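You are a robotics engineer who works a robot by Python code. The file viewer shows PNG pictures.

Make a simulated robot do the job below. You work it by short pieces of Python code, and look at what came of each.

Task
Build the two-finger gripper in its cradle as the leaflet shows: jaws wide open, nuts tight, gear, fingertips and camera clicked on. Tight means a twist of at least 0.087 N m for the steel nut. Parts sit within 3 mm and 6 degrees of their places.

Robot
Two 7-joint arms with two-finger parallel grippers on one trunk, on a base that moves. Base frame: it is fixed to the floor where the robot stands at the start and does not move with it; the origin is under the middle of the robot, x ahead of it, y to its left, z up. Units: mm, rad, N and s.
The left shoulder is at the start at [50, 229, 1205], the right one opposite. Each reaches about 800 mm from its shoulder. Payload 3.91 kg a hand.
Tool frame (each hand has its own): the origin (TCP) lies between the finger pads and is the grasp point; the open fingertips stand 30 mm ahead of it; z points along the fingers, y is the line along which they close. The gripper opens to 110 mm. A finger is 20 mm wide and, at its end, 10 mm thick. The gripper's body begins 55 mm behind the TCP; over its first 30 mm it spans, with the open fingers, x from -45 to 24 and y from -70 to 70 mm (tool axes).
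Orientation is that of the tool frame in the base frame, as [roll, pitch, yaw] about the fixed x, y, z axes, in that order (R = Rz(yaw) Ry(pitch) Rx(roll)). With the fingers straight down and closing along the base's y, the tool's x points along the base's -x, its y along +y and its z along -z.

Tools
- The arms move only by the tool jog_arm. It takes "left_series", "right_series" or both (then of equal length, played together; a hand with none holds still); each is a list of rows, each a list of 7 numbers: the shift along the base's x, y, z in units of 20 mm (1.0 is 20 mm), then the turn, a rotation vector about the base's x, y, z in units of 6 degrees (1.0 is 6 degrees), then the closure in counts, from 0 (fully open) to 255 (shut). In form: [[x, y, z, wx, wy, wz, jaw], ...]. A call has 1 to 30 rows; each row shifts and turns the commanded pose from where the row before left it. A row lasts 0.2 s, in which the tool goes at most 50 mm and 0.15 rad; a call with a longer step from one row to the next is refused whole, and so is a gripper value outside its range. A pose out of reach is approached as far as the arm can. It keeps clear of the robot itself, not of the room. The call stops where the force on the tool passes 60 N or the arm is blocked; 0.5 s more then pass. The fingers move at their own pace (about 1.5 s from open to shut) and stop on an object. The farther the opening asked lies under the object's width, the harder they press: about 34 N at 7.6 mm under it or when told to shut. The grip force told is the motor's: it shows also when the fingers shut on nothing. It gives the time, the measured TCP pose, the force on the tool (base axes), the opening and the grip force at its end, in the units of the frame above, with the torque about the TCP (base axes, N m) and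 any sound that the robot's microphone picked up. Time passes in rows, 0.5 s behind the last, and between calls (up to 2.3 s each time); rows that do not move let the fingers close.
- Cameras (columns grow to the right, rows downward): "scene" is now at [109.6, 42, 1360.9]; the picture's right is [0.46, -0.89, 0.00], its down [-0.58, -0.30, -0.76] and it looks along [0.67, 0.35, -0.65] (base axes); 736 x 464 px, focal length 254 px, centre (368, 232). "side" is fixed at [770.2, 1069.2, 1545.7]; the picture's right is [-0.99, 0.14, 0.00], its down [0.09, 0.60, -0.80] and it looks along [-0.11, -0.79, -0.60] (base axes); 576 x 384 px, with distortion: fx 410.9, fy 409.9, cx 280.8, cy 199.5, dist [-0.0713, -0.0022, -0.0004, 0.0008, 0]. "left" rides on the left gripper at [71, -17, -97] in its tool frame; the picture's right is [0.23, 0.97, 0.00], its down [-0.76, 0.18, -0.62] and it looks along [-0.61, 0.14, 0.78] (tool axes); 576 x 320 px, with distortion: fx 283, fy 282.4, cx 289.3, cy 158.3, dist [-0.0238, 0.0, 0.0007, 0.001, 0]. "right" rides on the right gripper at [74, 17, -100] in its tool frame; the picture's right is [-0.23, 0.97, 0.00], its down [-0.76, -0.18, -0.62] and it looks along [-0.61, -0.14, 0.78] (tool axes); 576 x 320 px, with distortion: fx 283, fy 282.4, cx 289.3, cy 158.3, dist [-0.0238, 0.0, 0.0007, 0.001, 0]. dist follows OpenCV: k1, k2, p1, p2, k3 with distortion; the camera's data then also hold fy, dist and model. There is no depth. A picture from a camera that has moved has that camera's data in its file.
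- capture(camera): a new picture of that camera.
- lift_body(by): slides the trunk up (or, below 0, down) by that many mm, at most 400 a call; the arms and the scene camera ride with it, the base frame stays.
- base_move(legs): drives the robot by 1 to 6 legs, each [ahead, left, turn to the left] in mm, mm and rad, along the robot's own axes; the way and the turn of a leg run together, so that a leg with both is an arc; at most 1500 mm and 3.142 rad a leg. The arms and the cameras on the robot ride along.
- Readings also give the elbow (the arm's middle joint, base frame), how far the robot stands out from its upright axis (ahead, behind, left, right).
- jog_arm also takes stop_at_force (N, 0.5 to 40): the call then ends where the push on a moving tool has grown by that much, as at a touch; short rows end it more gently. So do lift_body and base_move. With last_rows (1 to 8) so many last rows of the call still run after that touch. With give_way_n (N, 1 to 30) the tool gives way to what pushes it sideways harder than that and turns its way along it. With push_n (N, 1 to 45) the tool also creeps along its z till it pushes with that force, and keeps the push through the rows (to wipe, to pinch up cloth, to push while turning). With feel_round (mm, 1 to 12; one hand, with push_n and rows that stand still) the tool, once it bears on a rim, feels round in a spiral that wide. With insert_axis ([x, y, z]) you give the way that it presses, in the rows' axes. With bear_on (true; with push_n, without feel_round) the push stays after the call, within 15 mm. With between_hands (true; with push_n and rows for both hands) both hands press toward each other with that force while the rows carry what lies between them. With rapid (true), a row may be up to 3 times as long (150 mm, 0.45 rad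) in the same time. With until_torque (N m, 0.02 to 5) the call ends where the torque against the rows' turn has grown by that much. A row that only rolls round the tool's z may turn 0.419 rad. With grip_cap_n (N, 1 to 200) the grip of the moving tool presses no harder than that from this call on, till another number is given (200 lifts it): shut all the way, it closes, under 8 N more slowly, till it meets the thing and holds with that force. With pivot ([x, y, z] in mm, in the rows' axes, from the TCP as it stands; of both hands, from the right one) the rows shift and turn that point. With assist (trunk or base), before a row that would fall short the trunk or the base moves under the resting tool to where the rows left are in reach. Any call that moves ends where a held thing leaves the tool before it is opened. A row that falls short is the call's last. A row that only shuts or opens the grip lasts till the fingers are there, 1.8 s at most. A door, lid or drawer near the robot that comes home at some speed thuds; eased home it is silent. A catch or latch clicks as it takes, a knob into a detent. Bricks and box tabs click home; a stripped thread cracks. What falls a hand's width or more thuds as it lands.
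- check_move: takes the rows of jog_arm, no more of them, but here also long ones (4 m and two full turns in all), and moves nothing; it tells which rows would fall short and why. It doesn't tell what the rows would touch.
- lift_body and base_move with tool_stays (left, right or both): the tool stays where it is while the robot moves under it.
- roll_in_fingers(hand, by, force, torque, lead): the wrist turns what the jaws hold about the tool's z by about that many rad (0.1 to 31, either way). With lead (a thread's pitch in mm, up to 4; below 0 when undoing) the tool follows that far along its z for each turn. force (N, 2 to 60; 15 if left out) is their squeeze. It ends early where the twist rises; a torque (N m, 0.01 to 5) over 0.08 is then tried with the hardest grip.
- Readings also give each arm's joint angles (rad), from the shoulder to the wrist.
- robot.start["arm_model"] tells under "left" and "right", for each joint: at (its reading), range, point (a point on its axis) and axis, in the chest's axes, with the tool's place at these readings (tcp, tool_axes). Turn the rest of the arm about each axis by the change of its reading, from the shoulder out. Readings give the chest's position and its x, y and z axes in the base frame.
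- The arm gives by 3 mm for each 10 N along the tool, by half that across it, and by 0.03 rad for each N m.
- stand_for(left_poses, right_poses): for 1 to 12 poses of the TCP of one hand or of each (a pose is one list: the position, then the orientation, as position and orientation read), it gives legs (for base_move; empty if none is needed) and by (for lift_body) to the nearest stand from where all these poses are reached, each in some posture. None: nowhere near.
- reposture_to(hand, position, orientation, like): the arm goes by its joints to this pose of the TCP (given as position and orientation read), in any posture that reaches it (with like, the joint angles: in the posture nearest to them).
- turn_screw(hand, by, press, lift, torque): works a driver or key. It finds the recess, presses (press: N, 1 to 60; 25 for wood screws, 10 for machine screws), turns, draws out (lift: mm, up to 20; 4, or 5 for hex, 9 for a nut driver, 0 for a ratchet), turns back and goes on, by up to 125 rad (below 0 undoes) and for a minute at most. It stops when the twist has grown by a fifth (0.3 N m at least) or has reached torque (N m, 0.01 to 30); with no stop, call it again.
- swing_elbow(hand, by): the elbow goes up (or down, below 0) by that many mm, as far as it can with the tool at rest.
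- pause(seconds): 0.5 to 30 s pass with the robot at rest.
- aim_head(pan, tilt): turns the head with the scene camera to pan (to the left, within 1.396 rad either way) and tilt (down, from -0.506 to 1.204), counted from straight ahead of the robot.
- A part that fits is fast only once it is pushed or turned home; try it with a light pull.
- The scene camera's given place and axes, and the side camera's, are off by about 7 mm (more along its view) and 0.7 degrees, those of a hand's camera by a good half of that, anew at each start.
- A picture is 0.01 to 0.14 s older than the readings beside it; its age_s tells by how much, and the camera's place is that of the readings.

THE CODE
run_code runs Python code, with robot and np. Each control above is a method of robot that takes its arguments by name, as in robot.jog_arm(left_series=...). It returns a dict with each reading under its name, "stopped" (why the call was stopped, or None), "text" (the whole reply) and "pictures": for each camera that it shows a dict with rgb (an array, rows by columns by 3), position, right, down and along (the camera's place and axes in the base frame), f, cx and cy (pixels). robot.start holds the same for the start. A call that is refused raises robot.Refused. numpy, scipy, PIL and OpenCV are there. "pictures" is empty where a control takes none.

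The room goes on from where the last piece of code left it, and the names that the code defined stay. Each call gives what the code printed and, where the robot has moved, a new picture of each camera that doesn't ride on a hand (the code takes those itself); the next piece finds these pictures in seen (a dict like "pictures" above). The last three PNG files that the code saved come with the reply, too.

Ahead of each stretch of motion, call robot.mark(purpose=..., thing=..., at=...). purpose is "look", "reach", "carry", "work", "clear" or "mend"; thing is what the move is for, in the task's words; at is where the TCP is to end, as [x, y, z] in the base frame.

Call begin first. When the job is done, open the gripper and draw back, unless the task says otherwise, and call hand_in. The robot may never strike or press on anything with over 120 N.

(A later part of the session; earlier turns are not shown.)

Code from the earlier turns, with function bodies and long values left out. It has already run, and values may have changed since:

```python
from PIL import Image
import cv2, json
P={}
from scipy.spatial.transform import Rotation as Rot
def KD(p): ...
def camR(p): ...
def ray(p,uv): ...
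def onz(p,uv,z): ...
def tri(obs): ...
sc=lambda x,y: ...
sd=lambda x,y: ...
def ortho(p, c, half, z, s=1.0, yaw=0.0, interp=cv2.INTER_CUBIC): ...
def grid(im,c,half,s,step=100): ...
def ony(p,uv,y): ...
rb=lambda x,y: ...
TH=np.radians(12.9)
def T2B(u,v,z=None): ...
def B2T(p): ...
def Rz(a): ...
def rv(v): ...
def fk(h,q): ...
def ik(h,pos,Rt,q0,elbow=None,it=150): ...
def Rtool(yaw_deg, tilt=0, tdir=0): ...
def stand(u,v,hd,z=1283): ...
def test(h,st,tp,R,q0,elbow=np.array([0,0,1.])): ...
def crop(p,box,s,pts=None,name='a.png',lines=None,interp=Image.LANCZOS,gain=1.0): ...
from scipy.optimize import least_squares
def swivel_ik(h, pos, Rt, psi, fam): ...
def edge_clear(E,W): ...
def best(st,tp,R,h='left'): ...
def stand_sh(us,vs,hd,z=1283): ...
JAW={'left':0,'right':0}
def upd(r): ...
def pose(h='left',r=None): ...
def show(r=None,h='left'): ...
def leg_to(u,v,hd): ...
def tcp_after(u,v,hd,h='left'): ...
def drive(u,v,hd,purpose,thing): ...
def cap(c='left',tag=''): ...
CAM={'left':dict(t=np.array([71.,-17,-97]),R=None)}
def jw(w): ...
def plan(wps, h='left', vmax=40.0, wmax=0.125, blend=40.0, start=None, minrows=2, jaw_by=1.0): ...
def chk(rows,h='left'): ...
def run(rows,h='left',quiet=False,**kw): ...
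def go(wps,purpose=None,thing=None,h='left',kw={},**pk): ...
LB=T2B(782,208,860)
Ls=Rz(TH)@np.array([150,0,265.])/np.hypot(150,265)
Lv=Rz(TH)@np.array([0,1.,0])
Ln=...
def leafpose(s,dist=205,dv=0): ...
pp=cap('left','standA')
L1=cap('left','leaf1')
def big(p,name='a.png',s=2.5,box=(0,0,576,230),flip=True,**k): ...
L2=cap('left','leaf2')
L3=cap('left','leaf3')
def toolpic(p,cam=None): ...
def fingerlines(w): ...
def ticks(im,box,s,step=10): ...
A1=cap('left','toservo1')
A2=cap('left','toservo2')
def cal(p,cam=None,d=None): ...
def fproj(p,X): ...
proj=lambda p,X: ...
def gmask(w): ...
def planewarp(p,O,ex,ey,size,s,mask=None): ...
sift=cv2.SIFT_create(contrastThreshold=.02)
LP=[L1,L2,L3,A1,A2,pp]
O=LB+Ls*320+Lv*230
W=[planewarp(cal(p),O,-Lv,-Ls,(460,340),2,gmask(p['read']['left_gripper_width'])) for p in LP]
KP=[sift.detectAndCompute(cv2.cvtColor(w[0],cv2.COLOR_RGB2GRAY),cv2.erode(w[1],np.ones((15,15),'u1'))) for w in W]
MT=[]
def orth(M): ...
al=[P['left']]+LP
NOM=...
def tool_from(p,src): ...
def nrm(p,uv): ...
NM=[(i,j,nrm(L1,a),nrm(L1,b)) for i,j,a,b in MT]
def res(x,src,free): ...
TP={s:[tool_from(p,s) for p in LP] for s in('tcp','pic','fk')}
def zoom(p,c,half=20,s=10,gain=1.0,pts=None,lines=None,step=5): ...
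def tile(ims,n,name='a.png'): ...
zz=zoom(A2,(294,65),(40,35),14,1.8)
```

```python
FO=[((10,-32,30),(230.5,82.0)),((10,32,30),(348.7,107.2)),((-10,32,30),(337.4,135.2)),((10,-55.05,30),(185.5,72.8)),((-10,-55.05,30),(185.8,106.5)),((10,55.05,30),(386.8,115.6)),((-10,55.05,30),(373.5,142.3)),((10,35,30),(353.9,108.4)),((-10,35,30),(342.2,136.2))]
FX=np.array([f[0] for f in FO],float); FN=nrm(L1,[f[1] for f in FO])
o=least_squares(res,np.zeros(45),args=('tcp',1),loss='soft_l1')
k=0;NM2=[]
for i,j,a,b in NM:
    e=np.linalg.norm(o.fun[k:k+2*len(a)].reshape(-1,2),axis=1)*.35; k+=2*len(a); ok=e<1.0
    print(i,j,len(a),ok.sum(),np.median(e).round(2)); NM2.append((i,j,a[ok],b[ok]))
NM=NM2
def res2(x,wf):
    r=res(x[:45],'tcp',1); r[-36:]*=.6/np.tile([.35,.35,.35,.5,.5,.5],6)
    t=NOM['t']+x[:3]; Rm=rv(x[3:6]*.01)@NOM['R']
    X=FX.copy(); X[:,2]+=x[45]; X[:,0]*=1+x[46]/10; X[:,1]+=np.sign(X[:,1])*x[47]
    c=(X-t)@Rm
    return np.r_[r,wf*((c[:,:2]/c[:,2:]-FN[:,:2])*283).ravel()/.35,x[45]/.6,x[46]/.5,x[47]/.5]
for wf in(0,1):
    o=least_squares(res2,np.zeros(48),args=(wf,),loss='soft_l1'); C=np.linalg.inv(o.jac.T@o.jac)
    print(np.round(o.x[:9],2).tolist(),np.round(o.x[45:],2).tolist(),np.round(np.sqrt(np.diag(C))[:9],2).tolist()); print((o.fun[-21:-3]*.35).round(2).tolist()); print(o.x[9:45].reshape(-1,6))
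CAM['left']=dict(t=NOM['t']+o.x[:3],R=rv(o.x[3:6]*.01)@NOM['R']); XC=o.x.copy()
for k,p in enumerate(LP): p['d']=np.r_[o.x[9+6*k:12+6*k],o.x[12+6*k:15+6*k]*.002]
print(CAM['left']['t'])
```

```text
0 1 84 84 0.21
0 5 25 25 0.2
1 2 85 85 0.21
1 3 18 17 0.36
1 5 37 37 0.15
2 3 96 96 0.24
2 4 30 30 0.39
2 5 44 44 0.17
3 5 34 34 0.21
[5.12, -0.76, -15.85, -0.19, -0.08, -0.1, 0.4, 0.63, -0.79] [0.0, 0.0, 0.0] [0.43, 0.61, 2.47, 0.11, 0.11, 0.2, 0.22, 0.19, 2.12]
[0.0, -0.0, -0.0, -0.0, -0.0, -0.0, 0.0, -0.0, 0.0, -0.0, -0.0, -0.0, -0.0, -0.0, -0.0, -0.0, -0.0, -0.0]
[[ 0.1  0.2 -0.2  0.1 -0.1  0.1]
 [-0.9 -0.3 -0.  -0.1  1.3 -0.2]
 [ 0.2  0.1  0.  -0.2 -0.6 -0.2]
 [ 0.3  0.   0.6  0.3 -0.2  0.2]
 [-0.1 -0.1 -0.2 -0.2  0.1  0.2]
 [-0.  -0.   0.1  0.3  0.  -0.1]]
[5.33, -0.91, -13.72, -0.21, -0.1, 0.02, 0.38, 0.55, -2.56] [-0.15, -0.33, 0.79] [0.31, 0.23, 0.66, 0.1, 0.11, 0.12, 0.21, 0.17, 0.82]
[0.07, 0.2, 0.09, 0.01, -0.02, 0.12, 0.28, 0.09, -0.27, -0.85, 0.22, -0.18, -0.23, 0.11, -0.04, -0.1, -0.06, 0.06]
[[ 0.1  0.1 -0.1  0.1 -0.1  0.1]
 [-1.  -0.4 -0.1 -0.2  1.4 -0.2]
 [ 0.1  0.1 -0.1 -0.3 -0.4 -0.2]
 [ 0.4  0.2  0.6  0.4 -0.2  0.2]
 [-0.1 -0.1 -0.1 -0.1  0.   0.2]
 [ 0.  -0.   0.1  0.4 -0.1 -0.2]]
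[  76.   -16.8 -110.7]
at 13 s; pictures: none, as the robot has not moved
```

```python
from scipy.ndimage import map_coordinates, gaussian_filter
RT=Rz(TH)
def tf(p):
    q=cal(p) if p.get('cam')=='left' else (calR(p) if p.get('cam') in('scene','side','right') and 'calR' in globals() else dict(p))
    q['position']=RT.T@q['position']
    for k in('right','down','along'): q[k]=RT.T@q[k]
    return q
def tl(p): return toolpic(p)
def gmask(w,pad=1.5):
    m=np.ones((320,576),'u1')*255; tp=toolpic(L3)
    cv2.fillPoly(m,[np.array([(0,320),(18,200),(44,165),(66,144),(92,155),(480,217),(515,280),(576,320)],'i4')],0)
    for s in(-1,1):
        X=np.array([[x,s*y,z] for x in(-10-pad,10+pad) for y,z in((w/2-pad+.8,30+pad),(w/2+10+pad,30+pad),(w/2-pad+.8,-60),(w/2+11+pad,-60))])
        cv2.fillConvexPoly(m,cv2.convexHull(proj(tp,X).round().astype('i4')),0)
        X=np.array([[x,s*y,z] for x in(-10-pad,10+pad) for y,z in((w/2,14),(w/2+17+pad,14),(w/2,-60),(w/2+23,-60))])
        cv2.fillConvexPoly(m,cv2.convexHull(proj(tp,X).round().astype('i4')),0)
    return m
def seg(a,b,n=8,m=.12): a=np.array(a,float);b=np.array(b,float); return a+np.linspace(m,1-m,n)[:,None]*(b-a)
def circ(c,r,a0=0,a1=2*np.pi,n=24): a=np.linspace(a0,a1,n); return np.array(c,float)+r*np.c_[np.cos(a),np.sin(a),0*a]
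def loc(c,yaw,pts):
    pts=np.array(pts,float); return pts@Rz(np.radians(yaw)).T+np.array([c[0],c[1],0])
def prism(c,yaw,poly,z0,z1,cam,bottom=True,n=8):
    T=loc(c,yaw,[[a,b,z1] for a,b in poly]); B=T.copy(); B[:,2]=z0; k=len(poly); out=[]
    vis=[np.cross(T[(i+1)%k]-T[i],[0,0,1.])@(cam-T[i])>0 for i in range(k)]
    for i in range(k):
        j=(i+1)%k; out.append(seg(T[i],T[j],n))
        if vis[i] and bottom: out.append(seg(B[i],B[j],n))
        if vis[i]!=vis[i-1]: out.append(seg(T[i],B[i],n))
    return out
def rect(L,W): return [(L/2,-W/2),(L/2,W/2),(-L/2,W/2),(-L/2,-W/2)]
def cyl(c,r,z0,z1,cam,bottom=True,top=True,n=6):
    d=cam[:2]-np.array(c[:2]); a=np.arctan2(d[1],d[0]); b=np.arccos(min(1,r/np.linalg.norm(d))); out=[]
    if top is True: out.append(circ([c[0],c[1],z1],r))
    elif top=='far': out.append(circ([c[0],c[1],z1],r,a+b,a+2*np.pi-b,12))
    if bottom: out.append(circ([c[0],c[1],z0],r,a-b*.9,a+b*.9,12))
    for s in(-1,1):
        e=np.array(c[:2])+r*np.array([np.cos(a+s*b),np.sin(a+s*b)]); out.append(seg([*e,z0],[*e,z1],n))
    return out
def edges(q,curves,search):
    if 'sm' not in q: q['sm']=gaussian_filter(q['rgb'].astype('f4')**.8*3,(.5,.5,0))
    X=np.vstack(curves); uv=proj(q,X); tg=np.vstack([np.gradient(proj(q,c),axis=0) for c in curves]); tg/=np.linalg.norm(tg,axis=1)[:,None]+1e-9
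    nn=np.c_[-tg[:,1],tg[:,0]]; t=np.arange(-search-.6,search+.61,.1); prof=0
    for o_ in(-.7,0,.7):
        S_=uv[:,None]+nn[:,None]*t[None,:,None]+tg[:,None]*o_
        prof=prof+np.stack([map_coordinates(q['sm'][...,c],[S_[...,1],S_[...,0]],order=1,mode='nearest') for c in range(3)],-1)/3
    g=np.linalg.norm(prof[:,12:]-prof[:,:-12],axis=-1); tt=t[6:-6]
    k=(g*np.exp(-.5*(tt/(search*.9))**2)).argmax(1)
    for _ in range(8):
        ar=np.arange(len(k)); kp=np.minimum(k+1,len(tt)-1);km=np.maximum(k-1,0)
        k=np.where(g[ar,kp]>g[ar,k],kp,np.where(g[ar,km]>g[ar,k],km,k))
    gm=g[np.arange(len(k)),k]; ok=(k>0)&(k<len(tt)-1)&(gm>7)&(uv[:,0]>2)&(uv[:,1]>2)&(uv[:,0]<q['rgb'].shape[1]-3)&(uv[:,1]<q['rgb'].shape[0]-3)
    if q.get('cam')=='left':
        if 'mask' not in q: q['mask']=gmask(q['read']['left_gripper_width'])
    if 'mask' in q: ok&=q['mask'][np.clip(uv[:,1].round().astype(int),0,q['mask'].shape[0]-1),np.clip(uv[:,0].round().astype(int),0,q['mask'].shape[1]-1)]>0
    return uv+nn*tt[k][:,None],nn,ok*np.minimum(1,gm/25)
def fit(model,x0,sig,qs,searches=(4,2.5,1.8,1.5),name='a.png',s=None,flip=True,gain=1.4,verbose=True,start=None):
    x0=np.array(x0,float); sig=np.array(sig,float); x=x0.copy() if start is None else np.array(start,float); fr=sig>0
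    for se in searches:
        E=[edges(q,model(x,q['position']),se) for q in qs]; shapes=[len(e[0]) for e in E]
        def f(y):
            xx=x.copy(); xx[fr]=y; r=[]
            for q,(u,nn,w) in zip(qs,E):
                X=np.vstack(model(xx,q['position']))
                r.append(((proj(q,X)-u)*nn).sum(1)*w/.4 if len(X)==len(u) else np.full(len(u),5.))
            return np.r_[np.concatenate(r),2*(y-x0[fr])/sig[fr]]
        o=least_squares(f,x[fr],loss='cauchy',f_scale=1.5,diff_step=None); x[fr]=o.x
    sd_=np.zeros(len(x)); sd_[fr]=2*np.sqrt(np.diag(np.linalg.inv(o.jac.T@o.jac)))
    if verbose: print('fit',np.round(x,2).tolist(),'\n  sd',np.round(sd_,2).tolist(),'med px',round(float(np.median(abs(o.fun[o.fun!=0]))*.4),2))
    if name: overlay([(q,model(x,q['position'])) for q in qs],name,s,flip,gain)
    return x
def overlay(items,name='a.png',s=None,flip=True,gain=1.4,m=10):
    ims=[]
    for q,cs in items:
        uv=proj(q,np.vstack(cs)); H,Wd=q['rgb'].shape[:2]
        b=(int(max(0,uv[:,0].min()-m)),int(max(0,uv[:,1].min()-m)),int(min(Wd,uv[:,0].max()+m)),int(min(H,uv[:,1].max()+m)))
        ss=s or max(1,int(min(14,(1400 if len(items)==1 else 720)/(b[2]-b[0]),(900 if len(items)<3 else 600)/(b[3]-b[1]))))
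        im=crop(q,b,ss,name=None,lines=cs,gain=gain,interp=Image.BICUBIC); ims.append(im[::-1,::-1] if flip and q.get('cam') in('left','right') else im)
    tile(ims,min(2,len(ims)),name)
def fz(x,y,s=2.5,box=(0,0,576,230)): return (box[2]-x/s-.5,box[3]-y/s-.5)
q2=tf(A2); q1=tf(A1); q0_=tf(P['left'])
print('red',tri([(q1,fz(257,473)),(q2,fz(757,194)),(q0_,(324.3,158.8))]))
for z in (857,862): print([onz(q2,uv,z) for uv in[(269,42.3),(318.5,47.6)]])
for z in (890,895): print([onz(q2,uv,z) for uv in[(266,58.3),(323.3,63.5),(318.8,90.3),(264.3,84.3)]])
def servo(x,cam):
    u,v,yaw,L,Wd,z0,z1,so,zs=x
    return prism((u,v),yaw,rect(L,Wd),z0,z1,cam)+[circ(loc((u,v),yaw,[so,0,zs]),2.7)]
```

```text
red (array([567.5, 283.3, 857.7]), [0.2, 0.2, 0.1])
[array([590.1, 182.4, 857. ]), array([552.7, 177.7, 857. ])]
[array([590.1, 180.9, 862. ]), array([553.5, 176.3, 862. ])]
[array([590.3, 183.1, 890. ]), array([552.2, 177.9, 890. ]), array([549.5, 197.2, 890. ]), array([588.1, 201.5, 890. ])]
[array([590.3, 181.4, 895. ]), array([553.3, 176.2, 895. ]), array([550.6, 195. , 895. ]), array([588.2, 199.2, 895. ])]
at 13 s; pictures: none, as the robot has not moved
```

```python
xs=fit(servo,[569.5,191.5,187,39,19.5,850,886,10,900],[3,3,3,1,1,3,3,2,3],[q2,q0_])
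def ring(x,cam):
    u,v,r,ri,z0,z1=x; return cyl((u,v),r,z0,z1,cam)+[circ([u,v,z1],ri,n=12)]
xr1=fit(ring,[567.5,283.3,6.5,2.5,850,857.7],[2,2,1,1,2,2],[q1,q2],name='b.png',searches=(2,1.5,1.5))
```

```text
fit [569.76, 191.11, 186.47, 39.17, 18.87, 851.32, 888.5, 10.18, 902.83] 
  sd [0.12, 0.17, 0.65, 0.24, 0.33, 1.01, 0.47, 0.39, 0.55] med px 0.2
fit [567.35, 282.69, 6.88, 2.7, 850.89, 858.35] 
  sd [0.21, 0.62, 0.11, 0.19, 1.05, 0.97] med px 0.2
at 13 s; pictures: a.png, b.png
```

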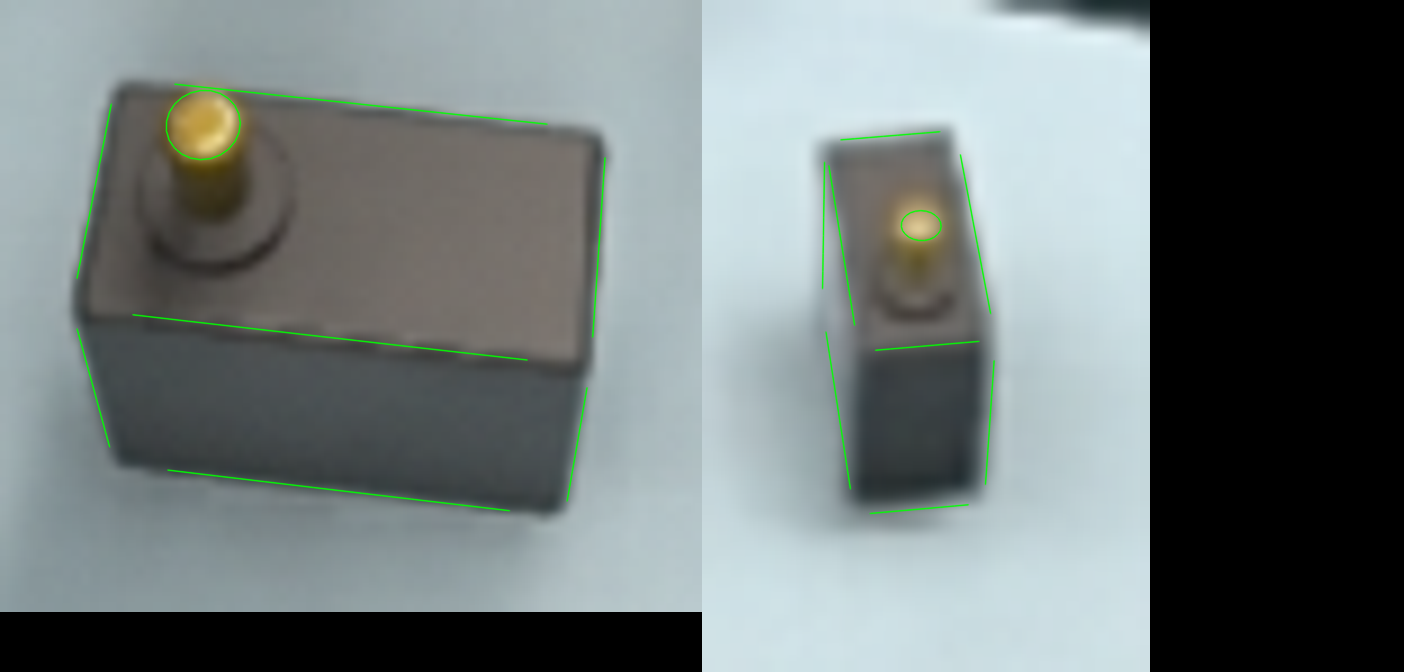

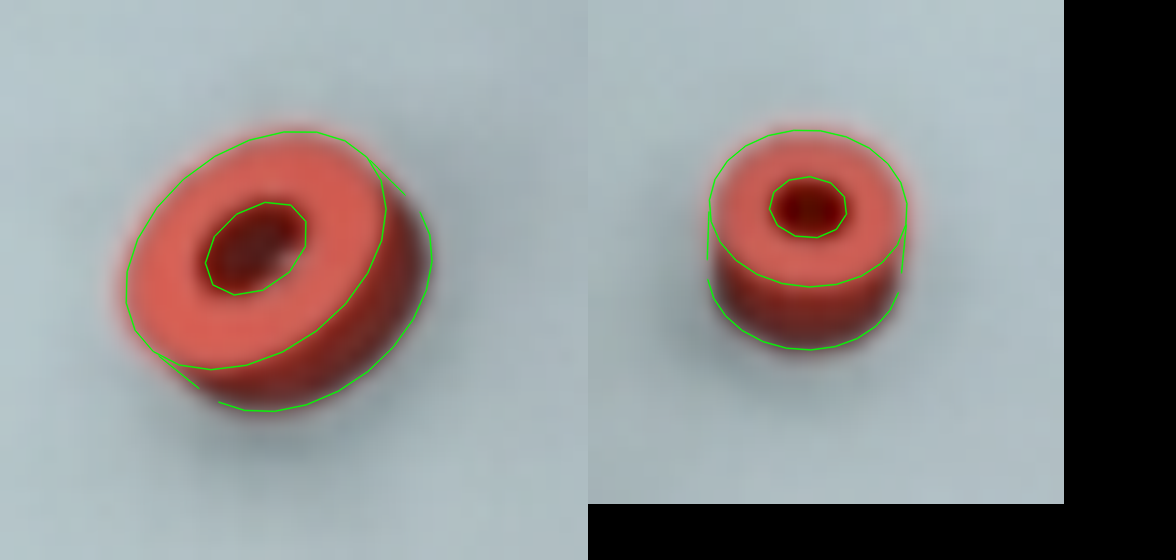

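```python
qp=tf(pp); qR=tf(P['right']); 
ob=lambda x,y:(140+x/5-.5,50+y/5-.5)
for z in(880,885):
  print(z)
  print(' pocket1',[onz(qp,ob(*a),z)[:2] for a in[(931,492),(1012,430),(1046,457),(965,521)]])
  print(' pocket2',[onz(qp,ob(*a),z)[:2] for a in[(837,545),(877,514),(939,561),(899,592)]])
  print(' posts',[onz(qp,ob(*a),z)[:2] for a in[(797,545),(901,623),(1046,343),(1149,440)]])
for z in(925,930): print(' posttops',z,[onz(qp,ob(*a),z)[:2] for a in[(802,613),(911,693),(1069,410),(1174,510)]])
print('plate',[onz(qp,ob(*a),850)[:2] for a in[(692,480),(1017,196)]])
Image.fromarray(zoom(pp,(328,140),(56,56),9,0.8,step=10)).save('a.png')
Image.fromarray(zoom(P['right'],(360,145),(62,56),9,0.8,step=10)).save('b.png')
```

```text
880
 pocket1 [array([ 676.2, -142.9]), array([ 676.5, -103.8]), array([ 694.9, -102.9]), array([ 696. , -143.2])]
 pocket2 [array([ 669.1, -185.1]), array([ 669.2, -164.1]), array([ 703.7, -163.2]), array([ 704.2, -184.8])]
 posts [array([ 657.9, -195.8]), array([ 717. , -195.5]), array([656.8, -72.2]), array([716.2, -71.9])]
885
 pocket1 [array([ 673.1, -140.8]), array([ 673.3, -102.2]), array([ 691.5, -101.2]), array([ 692.6, -141.1])]
 pocket2 [array([ 666. , -182.5]), array([ 666.1, -161.7]), array([ 700.2, -160.8]), array([ 700.7, -182.2])]
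 posts [array([ 655. , -193.1]), array([ 713.4, -192.7]), array([653.8, -70.9]), array([712.5, -70.7])]
 posttops 925 [array([ 655. , -192.2]), array([ 713.4, -192.3]), array([655.4, -71.2]), array([713.4, -71.8])]
 posttops 930 [array([ 651.8, -189.2]), array([ 709.4, -189.3]), array([652.1, -69.7]), array([709.4, -70.4])]
plate [array([ 621.6, -217.6]), array([620.9, -49.7])]
box (272, 84, 384, 196) s 9
box (298, 89, 422, 201) s 9
at 13 s; pictures: a.png, b.png
```

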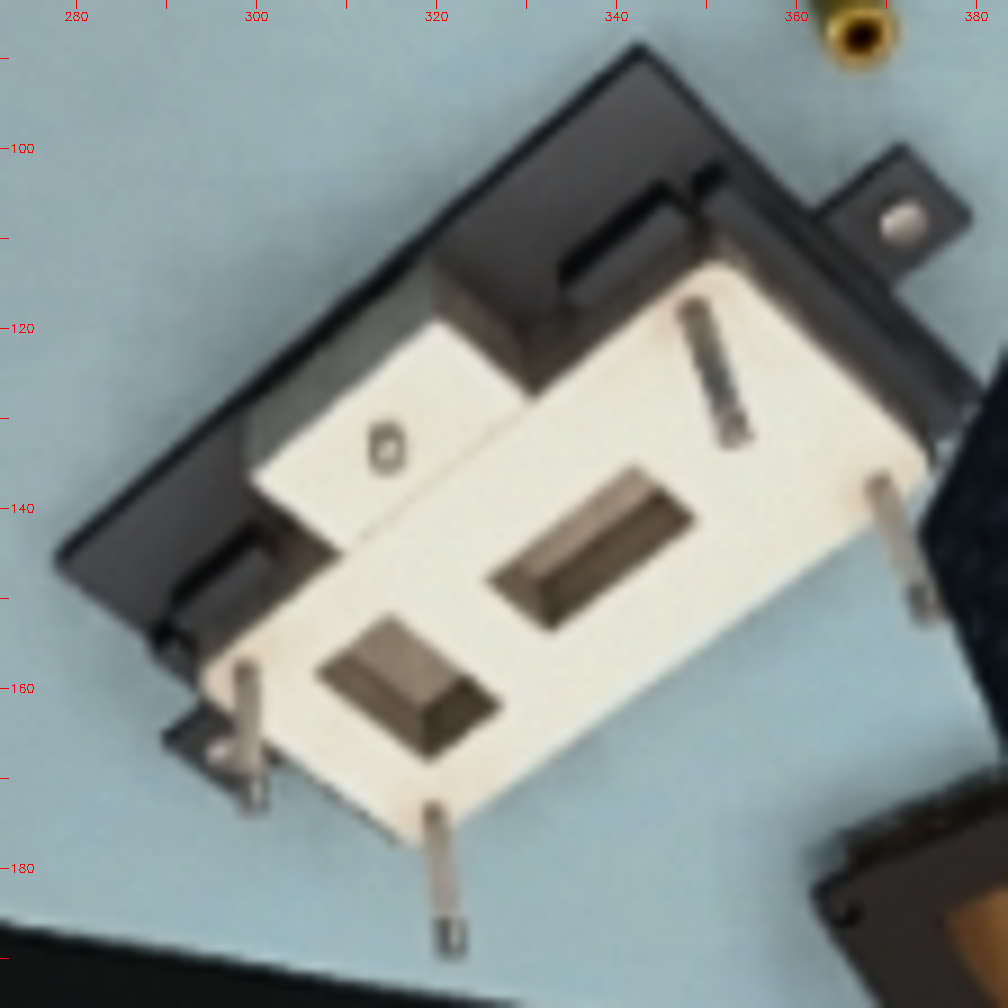

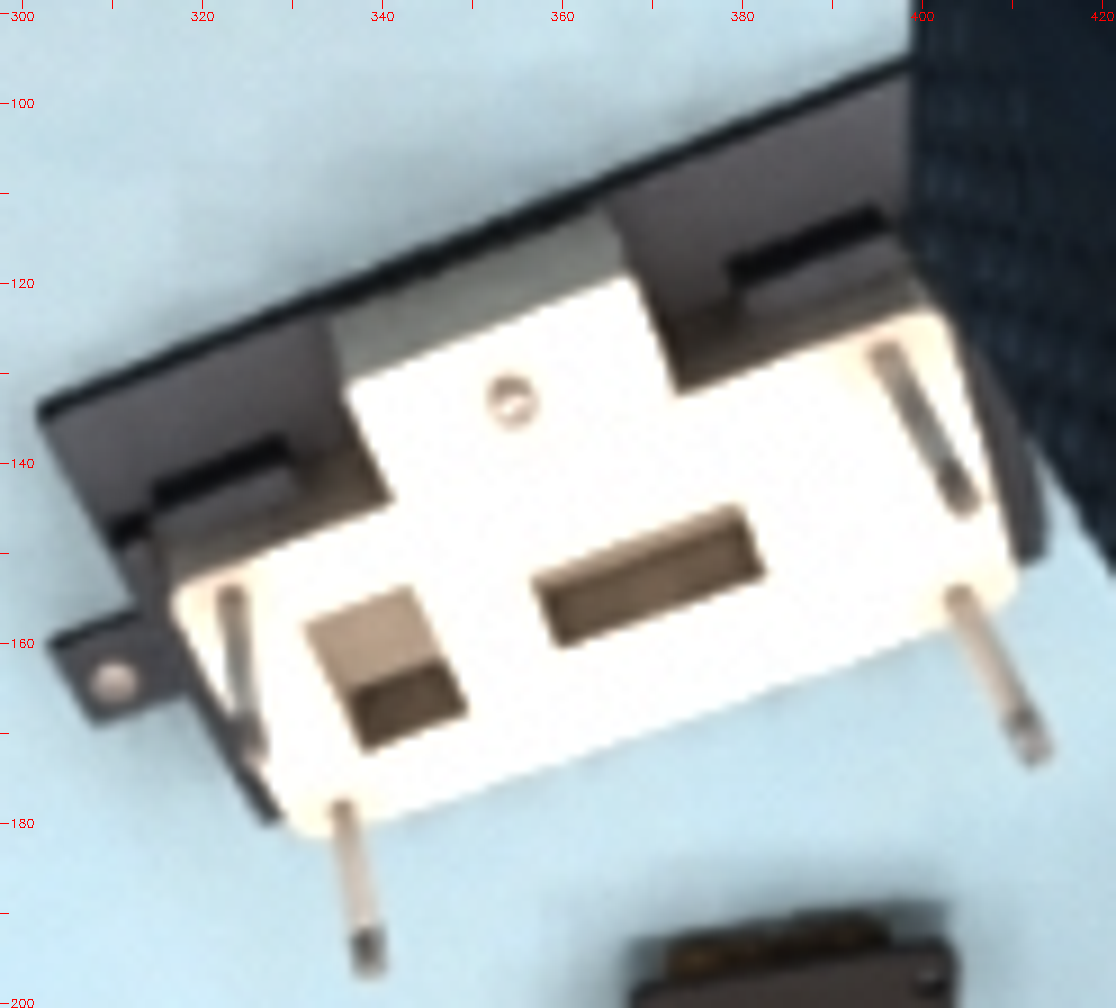

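```python
def TB(p): return T2B(*p)
def grip(w=None,h='left',cap_n=None,n=1):
    j=255. if w is None else jw(w); kw={} if cap_n is None else dict(grip_cap_n=cap_n)
    return run([[0,0,0,0,0,0,j]]*n,h,**kw)
go([(T2B(xs[0],xs[1],940),Rtool(xs[2]-90),jw(58)),(T2B(xs[0],xs[1],906.5),Rtool(xs[2]-90),jw(54))],'reach','servo',vmax=22,blend=10)
G0=cap('left','servo_pre')
q=tf(G0); xs2=fit(servo,xs,[2,2,2,.5,.5,1,1,1,1],[q,q2])
```

```text
t=14.9 stop=None T=[570.2 191.3 906.6] F=[-0.6, 0.3, -0.1] M=[0.02, -0.02, 0.01] w=54.1 g=0.0 q=[1.052, 2.306, -1.85, 2.367, -1.824, 0.86, -0.318] elbT=[ 458.4  388.9 1294.8] chest=[101.9, 66.4, 1204.0]
  >> left joints allow a turn about the tool's z of: [2.793, -3.491]
   err [0.44, 0.22, 0.1] [-0.14, 0.05, 0.09]
fit [570.5, 191.33, 186.93, 39.37, 18.91, 850.6, 888.12, 10.53, 902.69] 
  sd [0.17, 0.33, 0.51, 0.27, 0.22, 1.0, 0.68, 0.2, 0.57] med px 0.28
at 15 s; pictures: scene, side, a.png
```

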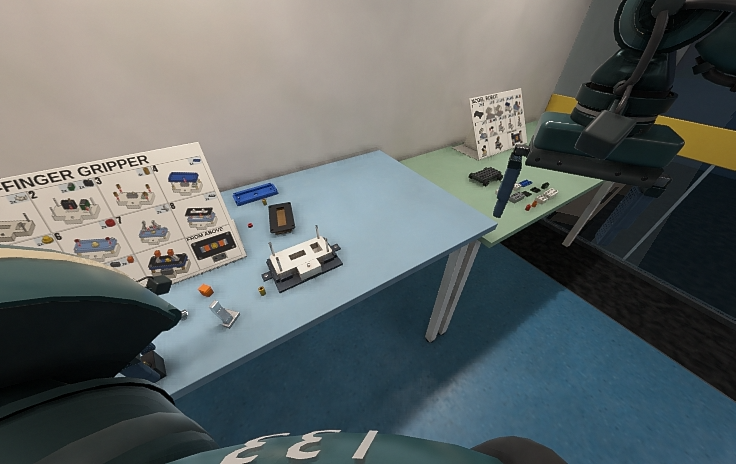

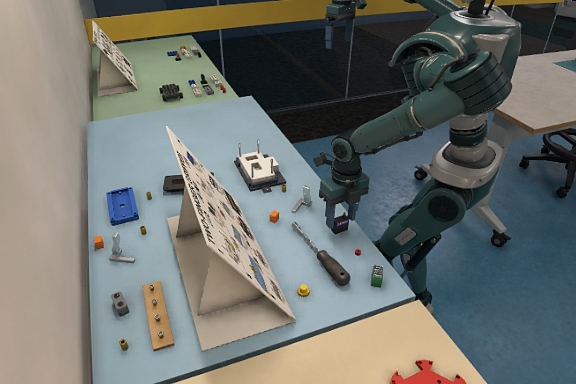

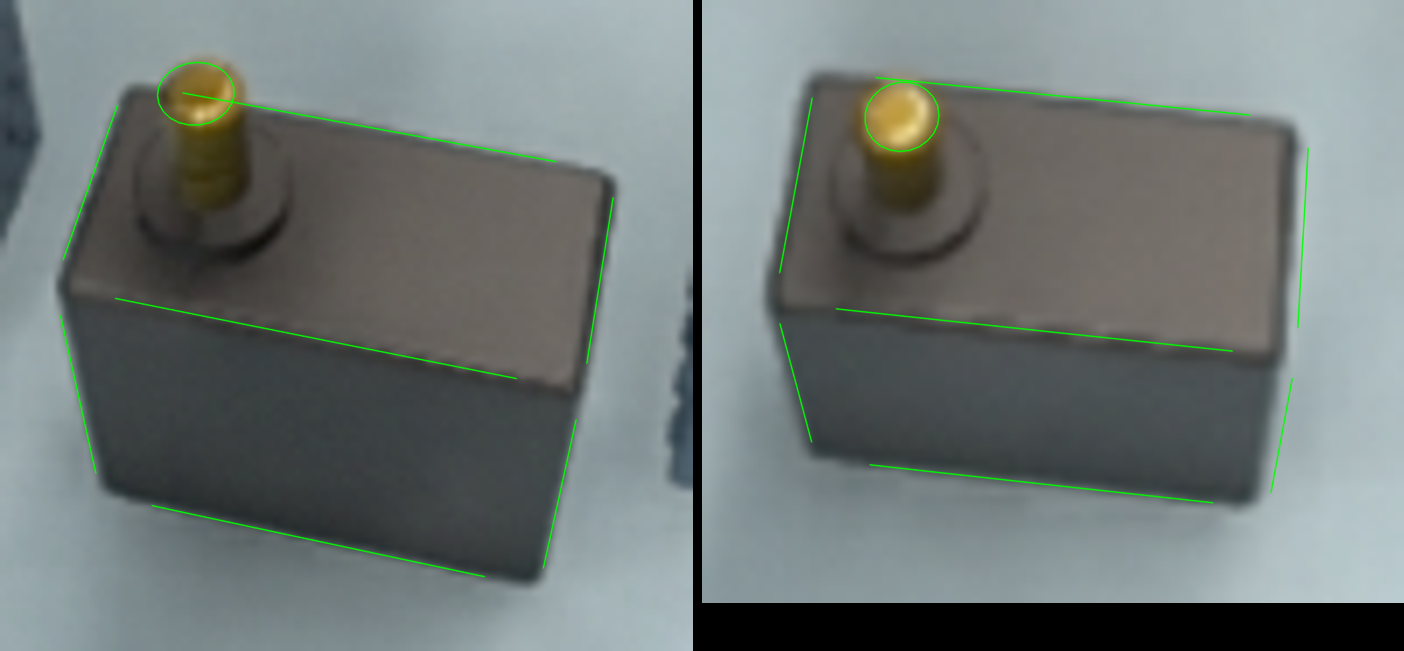

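```python
grip()
G1=cap('left','servo_held')
wps=[(T2B(572,188,975),Rtool(100)),(T2B(620,60,1010),Rtool(135)),(T2B(686.5,-123.5,1005),Rtool(180)),(T2B(686.5,-123.5,990),Rtool(180))]
print(chk(plan(wps)))
go(wps,'carry','servo',blend=30)
C1=cap('left','cradle1'); big(C1)
```

```text
t=15.9 stop=None T=[570.2 191.4 906.6] F=[-0.5, 0.1, -0.6] M=[0.02, -0.02, 0.0] w=39.1 g=34.2 q=[1.052, 2.306, -1.85, 2.367, -1.822, 0.86, -0.319] elbT=[ 458.4  388.9 1294.8] chest=[101.9, 66.4, 1204.0]
  >> left joints allow a turn about the tool's z of: [2.793, -3.491]
every row is in reach
t=19.6 stop=None T=[ 686.6 -124.3  989.9] F=[-0.7, 0.3, -0.6] M=[0.02, -0.01, 0.03] w=39.1 g=34.0 q=[1.093, 1.241, -1.063, 1.728, -1.709, 1.649, 1.475] elbT=[ 639.2  167.4 1156.9] chest=[101.9, 66.4, 1204.1]
  >> left joints allow a turn about the tool's z of: [4.363, -1.396]
   err [0.07, -0.82, -0.1] [0.18, 0.16, -0.18]
at 20 s; pictures: scene, side, a.png
```

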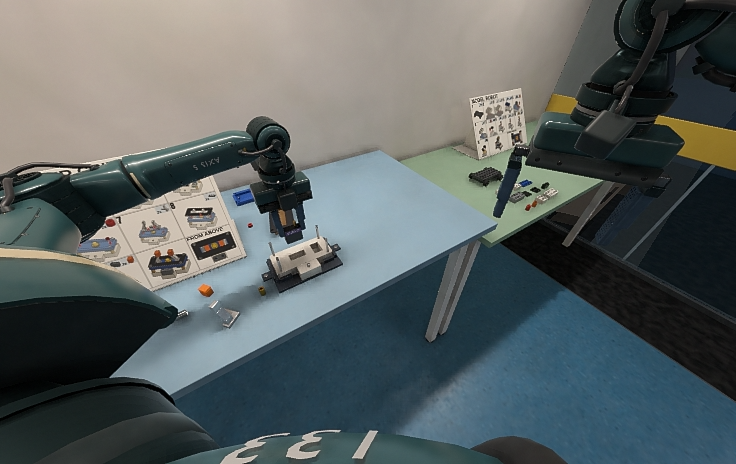

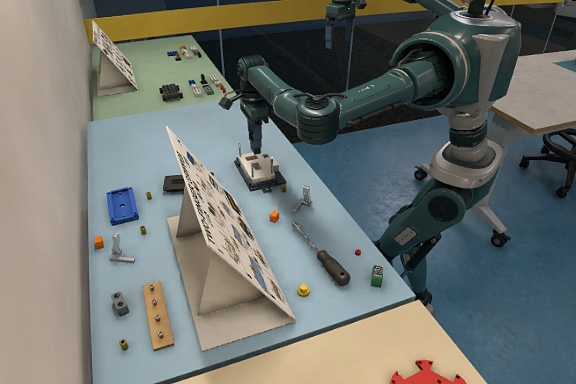

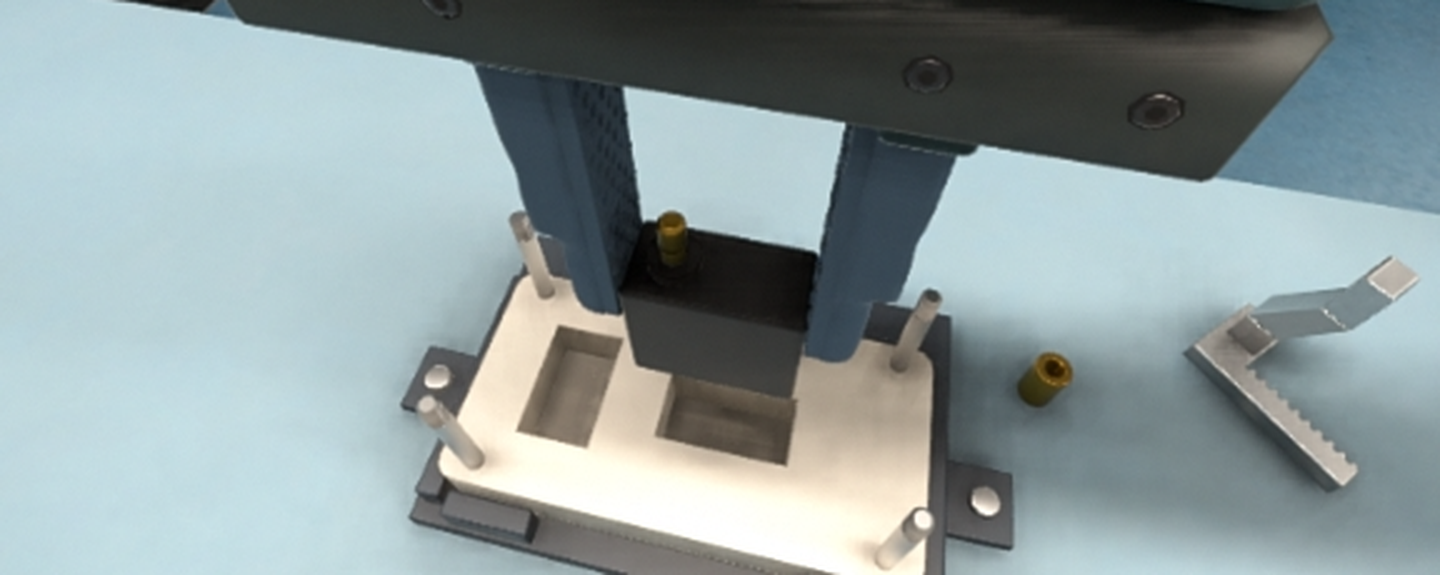

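```python
def addmask(q,X,grow=3):
    if 'mask' not in q: q['mask']=gmask(q['read']['left_gripper_width']) if q.get('cam')=='left' else np.full(q['rgb'].shape[:2],255,'u1')
    m=np.zeros_like(q['mask']); cv2.fillConvexPoly(m,cv2.convexHull(proj(q,X).round().astype('i4')),255)
    q['mask']=q['mask']&~cv2.dilate(m,np.ones((2*grow+1,2*grow+1),'u1')); return q
def boxpts(c,yaw,L,W,z0,z1): return loc(c,yaw,[[a,b,z] for a,b in rect(L,W) for z in(z0,z1)])
def base_m(x,cam):
    u,v,yaw,zt,pu,pv,zp,rp,s_v,s_L,s_W,g_v,g_L,g_W=x; out=[]
    for cv_,a,b in((s_v,s_W,s_L),(g_v,g_L,g_W)):
        T=loc((u,v),yaw,[[i,j+cv_,zt] for i,j in rect(a,b)]); out+=[seg(T[i],T[(i+1)%4],10) for i in range(4)]
    for i in(-1,1):
        for j in(-1,1):
            c=loc((u,v),yaw,[i*pu,j*pv,0]); out+=cyl(c,rp,zt,zp-6,cam,top=False,n=10)
    return out
qc1=addmask(tf(C1),boxpts((686.6,-124.3),90,40,20,934,972))
xb=fit(base_m,[686.5,-133.5,0,880,29.7,61.8,926,2.5,10,40.5,20.5,-41,36,22],[3,3,1,4,1,1,0,.5,1,1,1,2,2,2],[qc1,qp])
zt=pose()[0][2]
xh=fit(servo,[686.6,-124.3,270,39.4,18.9,zt-56,zt-18.5,10.2,zt-3.9],[2,2,2,.2,.2,.2,.2,.3,.3],[tf(C1)],name='b.png')
zt=906.6
xh0=fit(servo,[570.2,191.4,186.5,39.4,18.9,zt-56,zt-18.5,10.2,zt-3.9],[2,2,2,.2,.2,.2,.2,.3,.3],[tf(G1)],name='c.png')
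```

```text
fit [685.1, -131.79, 0.11, 882.09, 29.59, 61.15, 926.0, 2.9, 9.96, 40.85, 20.94, -40.98, 36.97, 23.05] 
  sd [0.11, 0.11, 0.1, 0.29, 0.11, 0.12, 0.0, 0.07, 0.19, 0.32, 0.4, 0.2, 0.32, 0.32] med px 0.2
fit [686.02, -124.0, 270.27, 39.33, 19.61, 933.93, 969.69, 10.3, 985.3] 
  sd [0.3, 0.19, 0.65, 0.24, 0.36, 0.21, 0.58, 0.24, 0.54] med px 0.22
fit [570.35, 191.46, 186.74, 39.36, 18.92, 850.58, 888.07, 10.2, 902.97] 
  sd [0.17, 0.15, 0.67, 0.2, 0.17, 0.2, 0.2, 0.21, 0.4] med px 0.17
at 20 s; pictures: a.png, b.png, c.png
```

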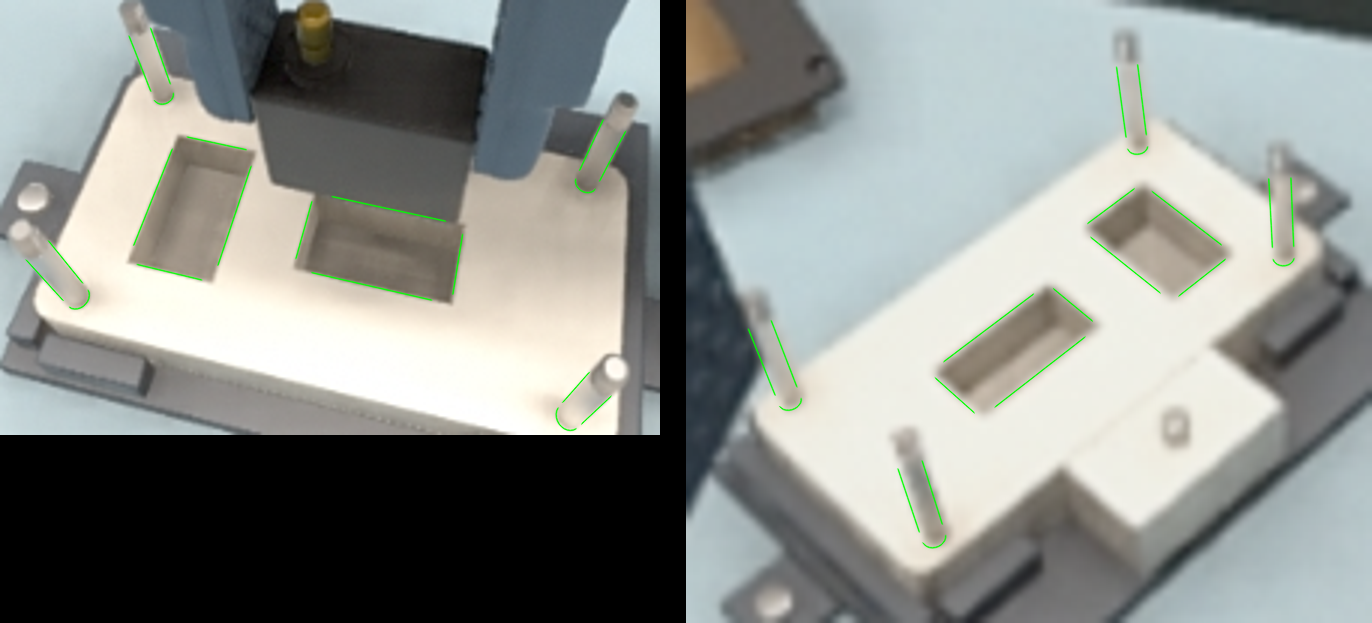

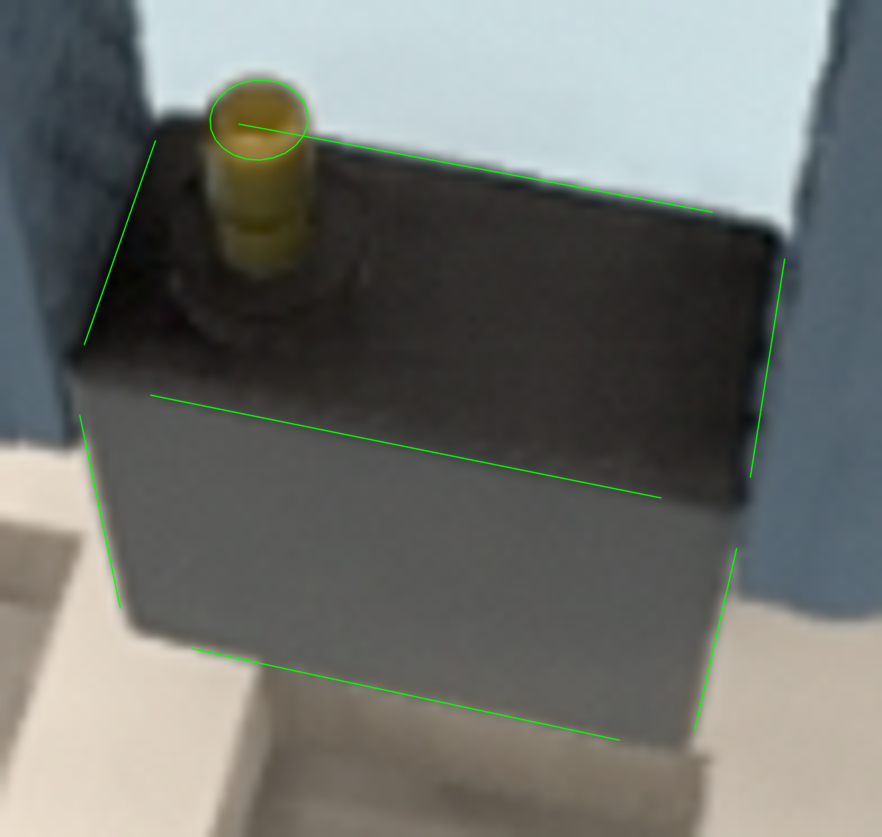

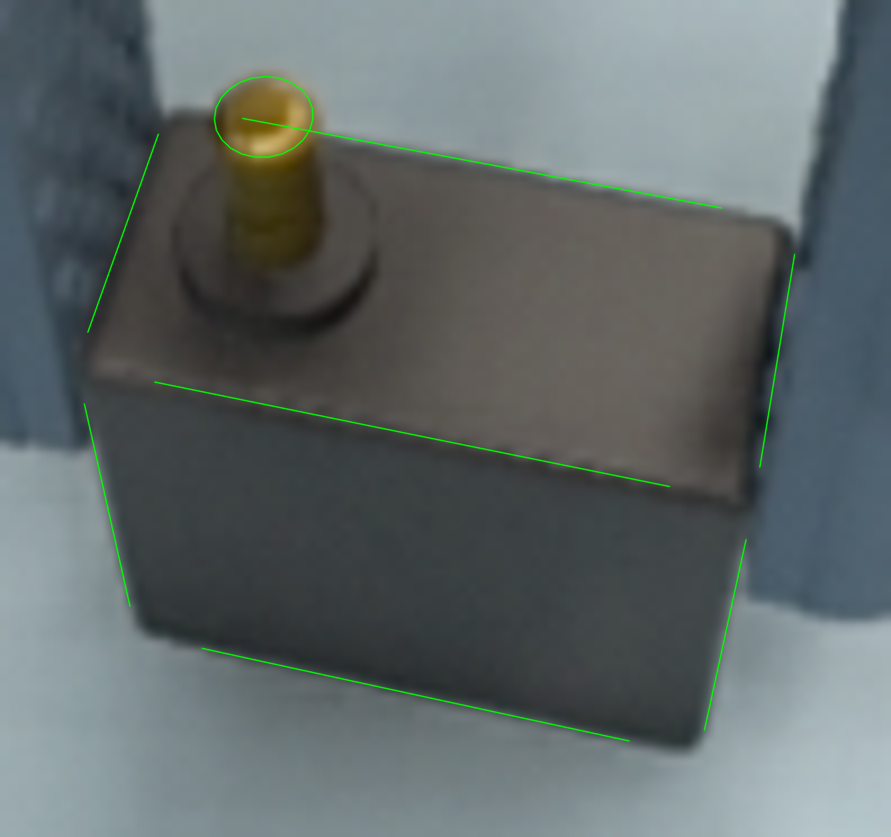

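```python
go([(T2B(685.1,-121.8,943),Rtool(180.1))],'carry','servo',vmax=20)
C2=cap('left','cradle2')
def refit_base(p,occl=None,name='a.png',zsig=.3,**k):
    q=tf(p)
    if occl is not None: addmask(q,occl)
    x=fit(base_m,xb,[2,2,.3,zsig]+[0]*10,[q],name=name,**k); t=B2T(p['tool'][0]); print('tcp T',t); return x
t=B2T(pose()[0]); x=refit_base(C2,boxpts(t,90,40,20,t[2]-56,t[2]-18))
```

```text
t=20.8 stop=None T=[ 684.4 -122.   941.1] F=[0.0, 0.0, -0.1] M=[-0.03, -0.01, 0.02] w=39.1 g=33.8 q=[1.0, 1.244, -1.1, 1.728, -1.761, 1.525, 1.485] elbT=[ 636.3  175.  1147.2] chest=[101.9, 66.5, 1204.1]
  >> left joints allow a turn about the tool's z of: [4.363, -1.396]
   err [-0.66, -0.18, -1.9] [0.15, -0.26, 0.29]
fit [685.18, -133.23, 0.27, 880.64, 29.59, 61.15, 926.0, 2.9, 9.96, 40.85, 20.94, -40.98, 36.97, 23.05] 
  sd [0.08, 0.08, 0.09, 0.25, 0.0, 0.0, 0.0, 0.0, 0.0, 0.0, 0.0, 0.0, 0.0, 0.0] med px 0.11
tcp T [ 684.4 -122.   941.1]
at 21 s; pictures: scene, side, a.png
```

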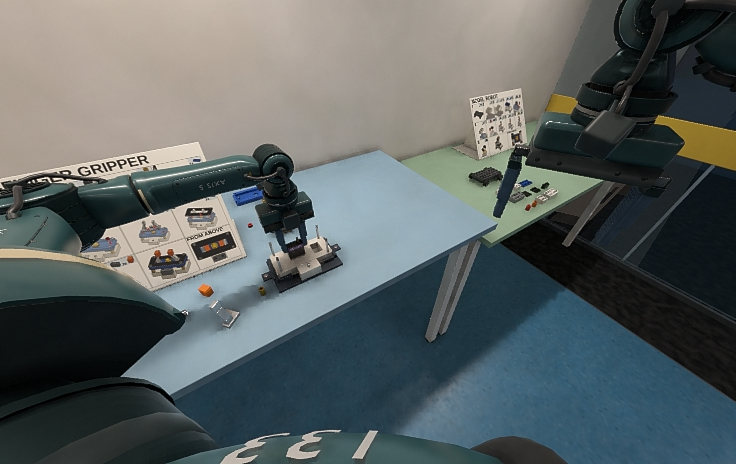

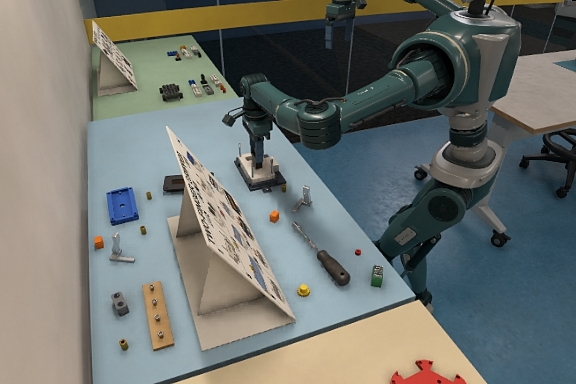

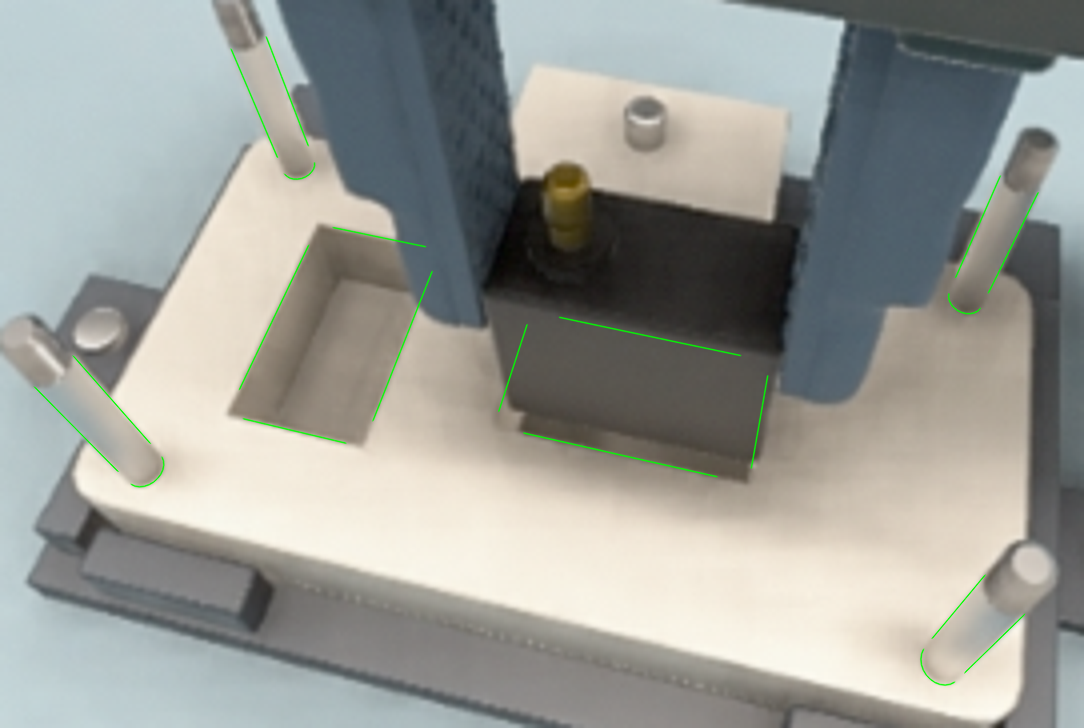

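```python
def rel(d,drot=None,n=1,j=None,h='left'):
    d=RT@np.array(d,float)/n; w=np.zeros(3) if drot is None else RT@np.array(drot,float)/n
    return [[*map(float,d/20),*map(float,w/6),float(JAW[h] if j is None else j)] for _ in range(n)]
def mark(purpose,thing,tp): robot.mark(purpose=purpose,thing=thing,at=[round(float(k),1) for k in TB(tp)])
mark('carry','servo',(685.2,-123.3,917))
run(rel((.8,-1.27,-1.5),n=2)+rel((0,0,-8),n=4),stop_at_force=5)
C3=cap('left','cradle3')
t=B2T(pose()[0]); x=refit_base(C3,boxpts(t,90,40,20,max(882,t[2]-56),t[2]-18),zsig=1)
```

```text
t=22.3 stop=None T=[ 686.  -122.5  934.6] F=[0.3, -0.4, -0.8] M=[0.02, 0.0, -0.03] w=39.1 g=33.9 q=[0.988, 1.236, -1.105, 1.716, -1.77, 1.508, 1.482] elbT=[ 636.6  173.2 1149.2] chest=[101.9, 66.4, 1204.1]
  >> left joints allow a turn about the tool's z of: [4.363, -1.571]
fit [686.15, -132.25, 0.23, 881.86, 29.59, 61.15, 926.0, 2.9, 9.96, 40.85, 20.94, -40.98, 36.97, 23.05] 
  sd [0.09, 0.09, 0.09, 0.26, 0.0, 0.0, 0.0, 0.0, 0.0, 0.0, 0.0, 0.0, 0.0, 0.0] med px 0.18
tcp T [ 686.  -122.5  934.6]
at 22 s; pictures: scene, side, a.png
```

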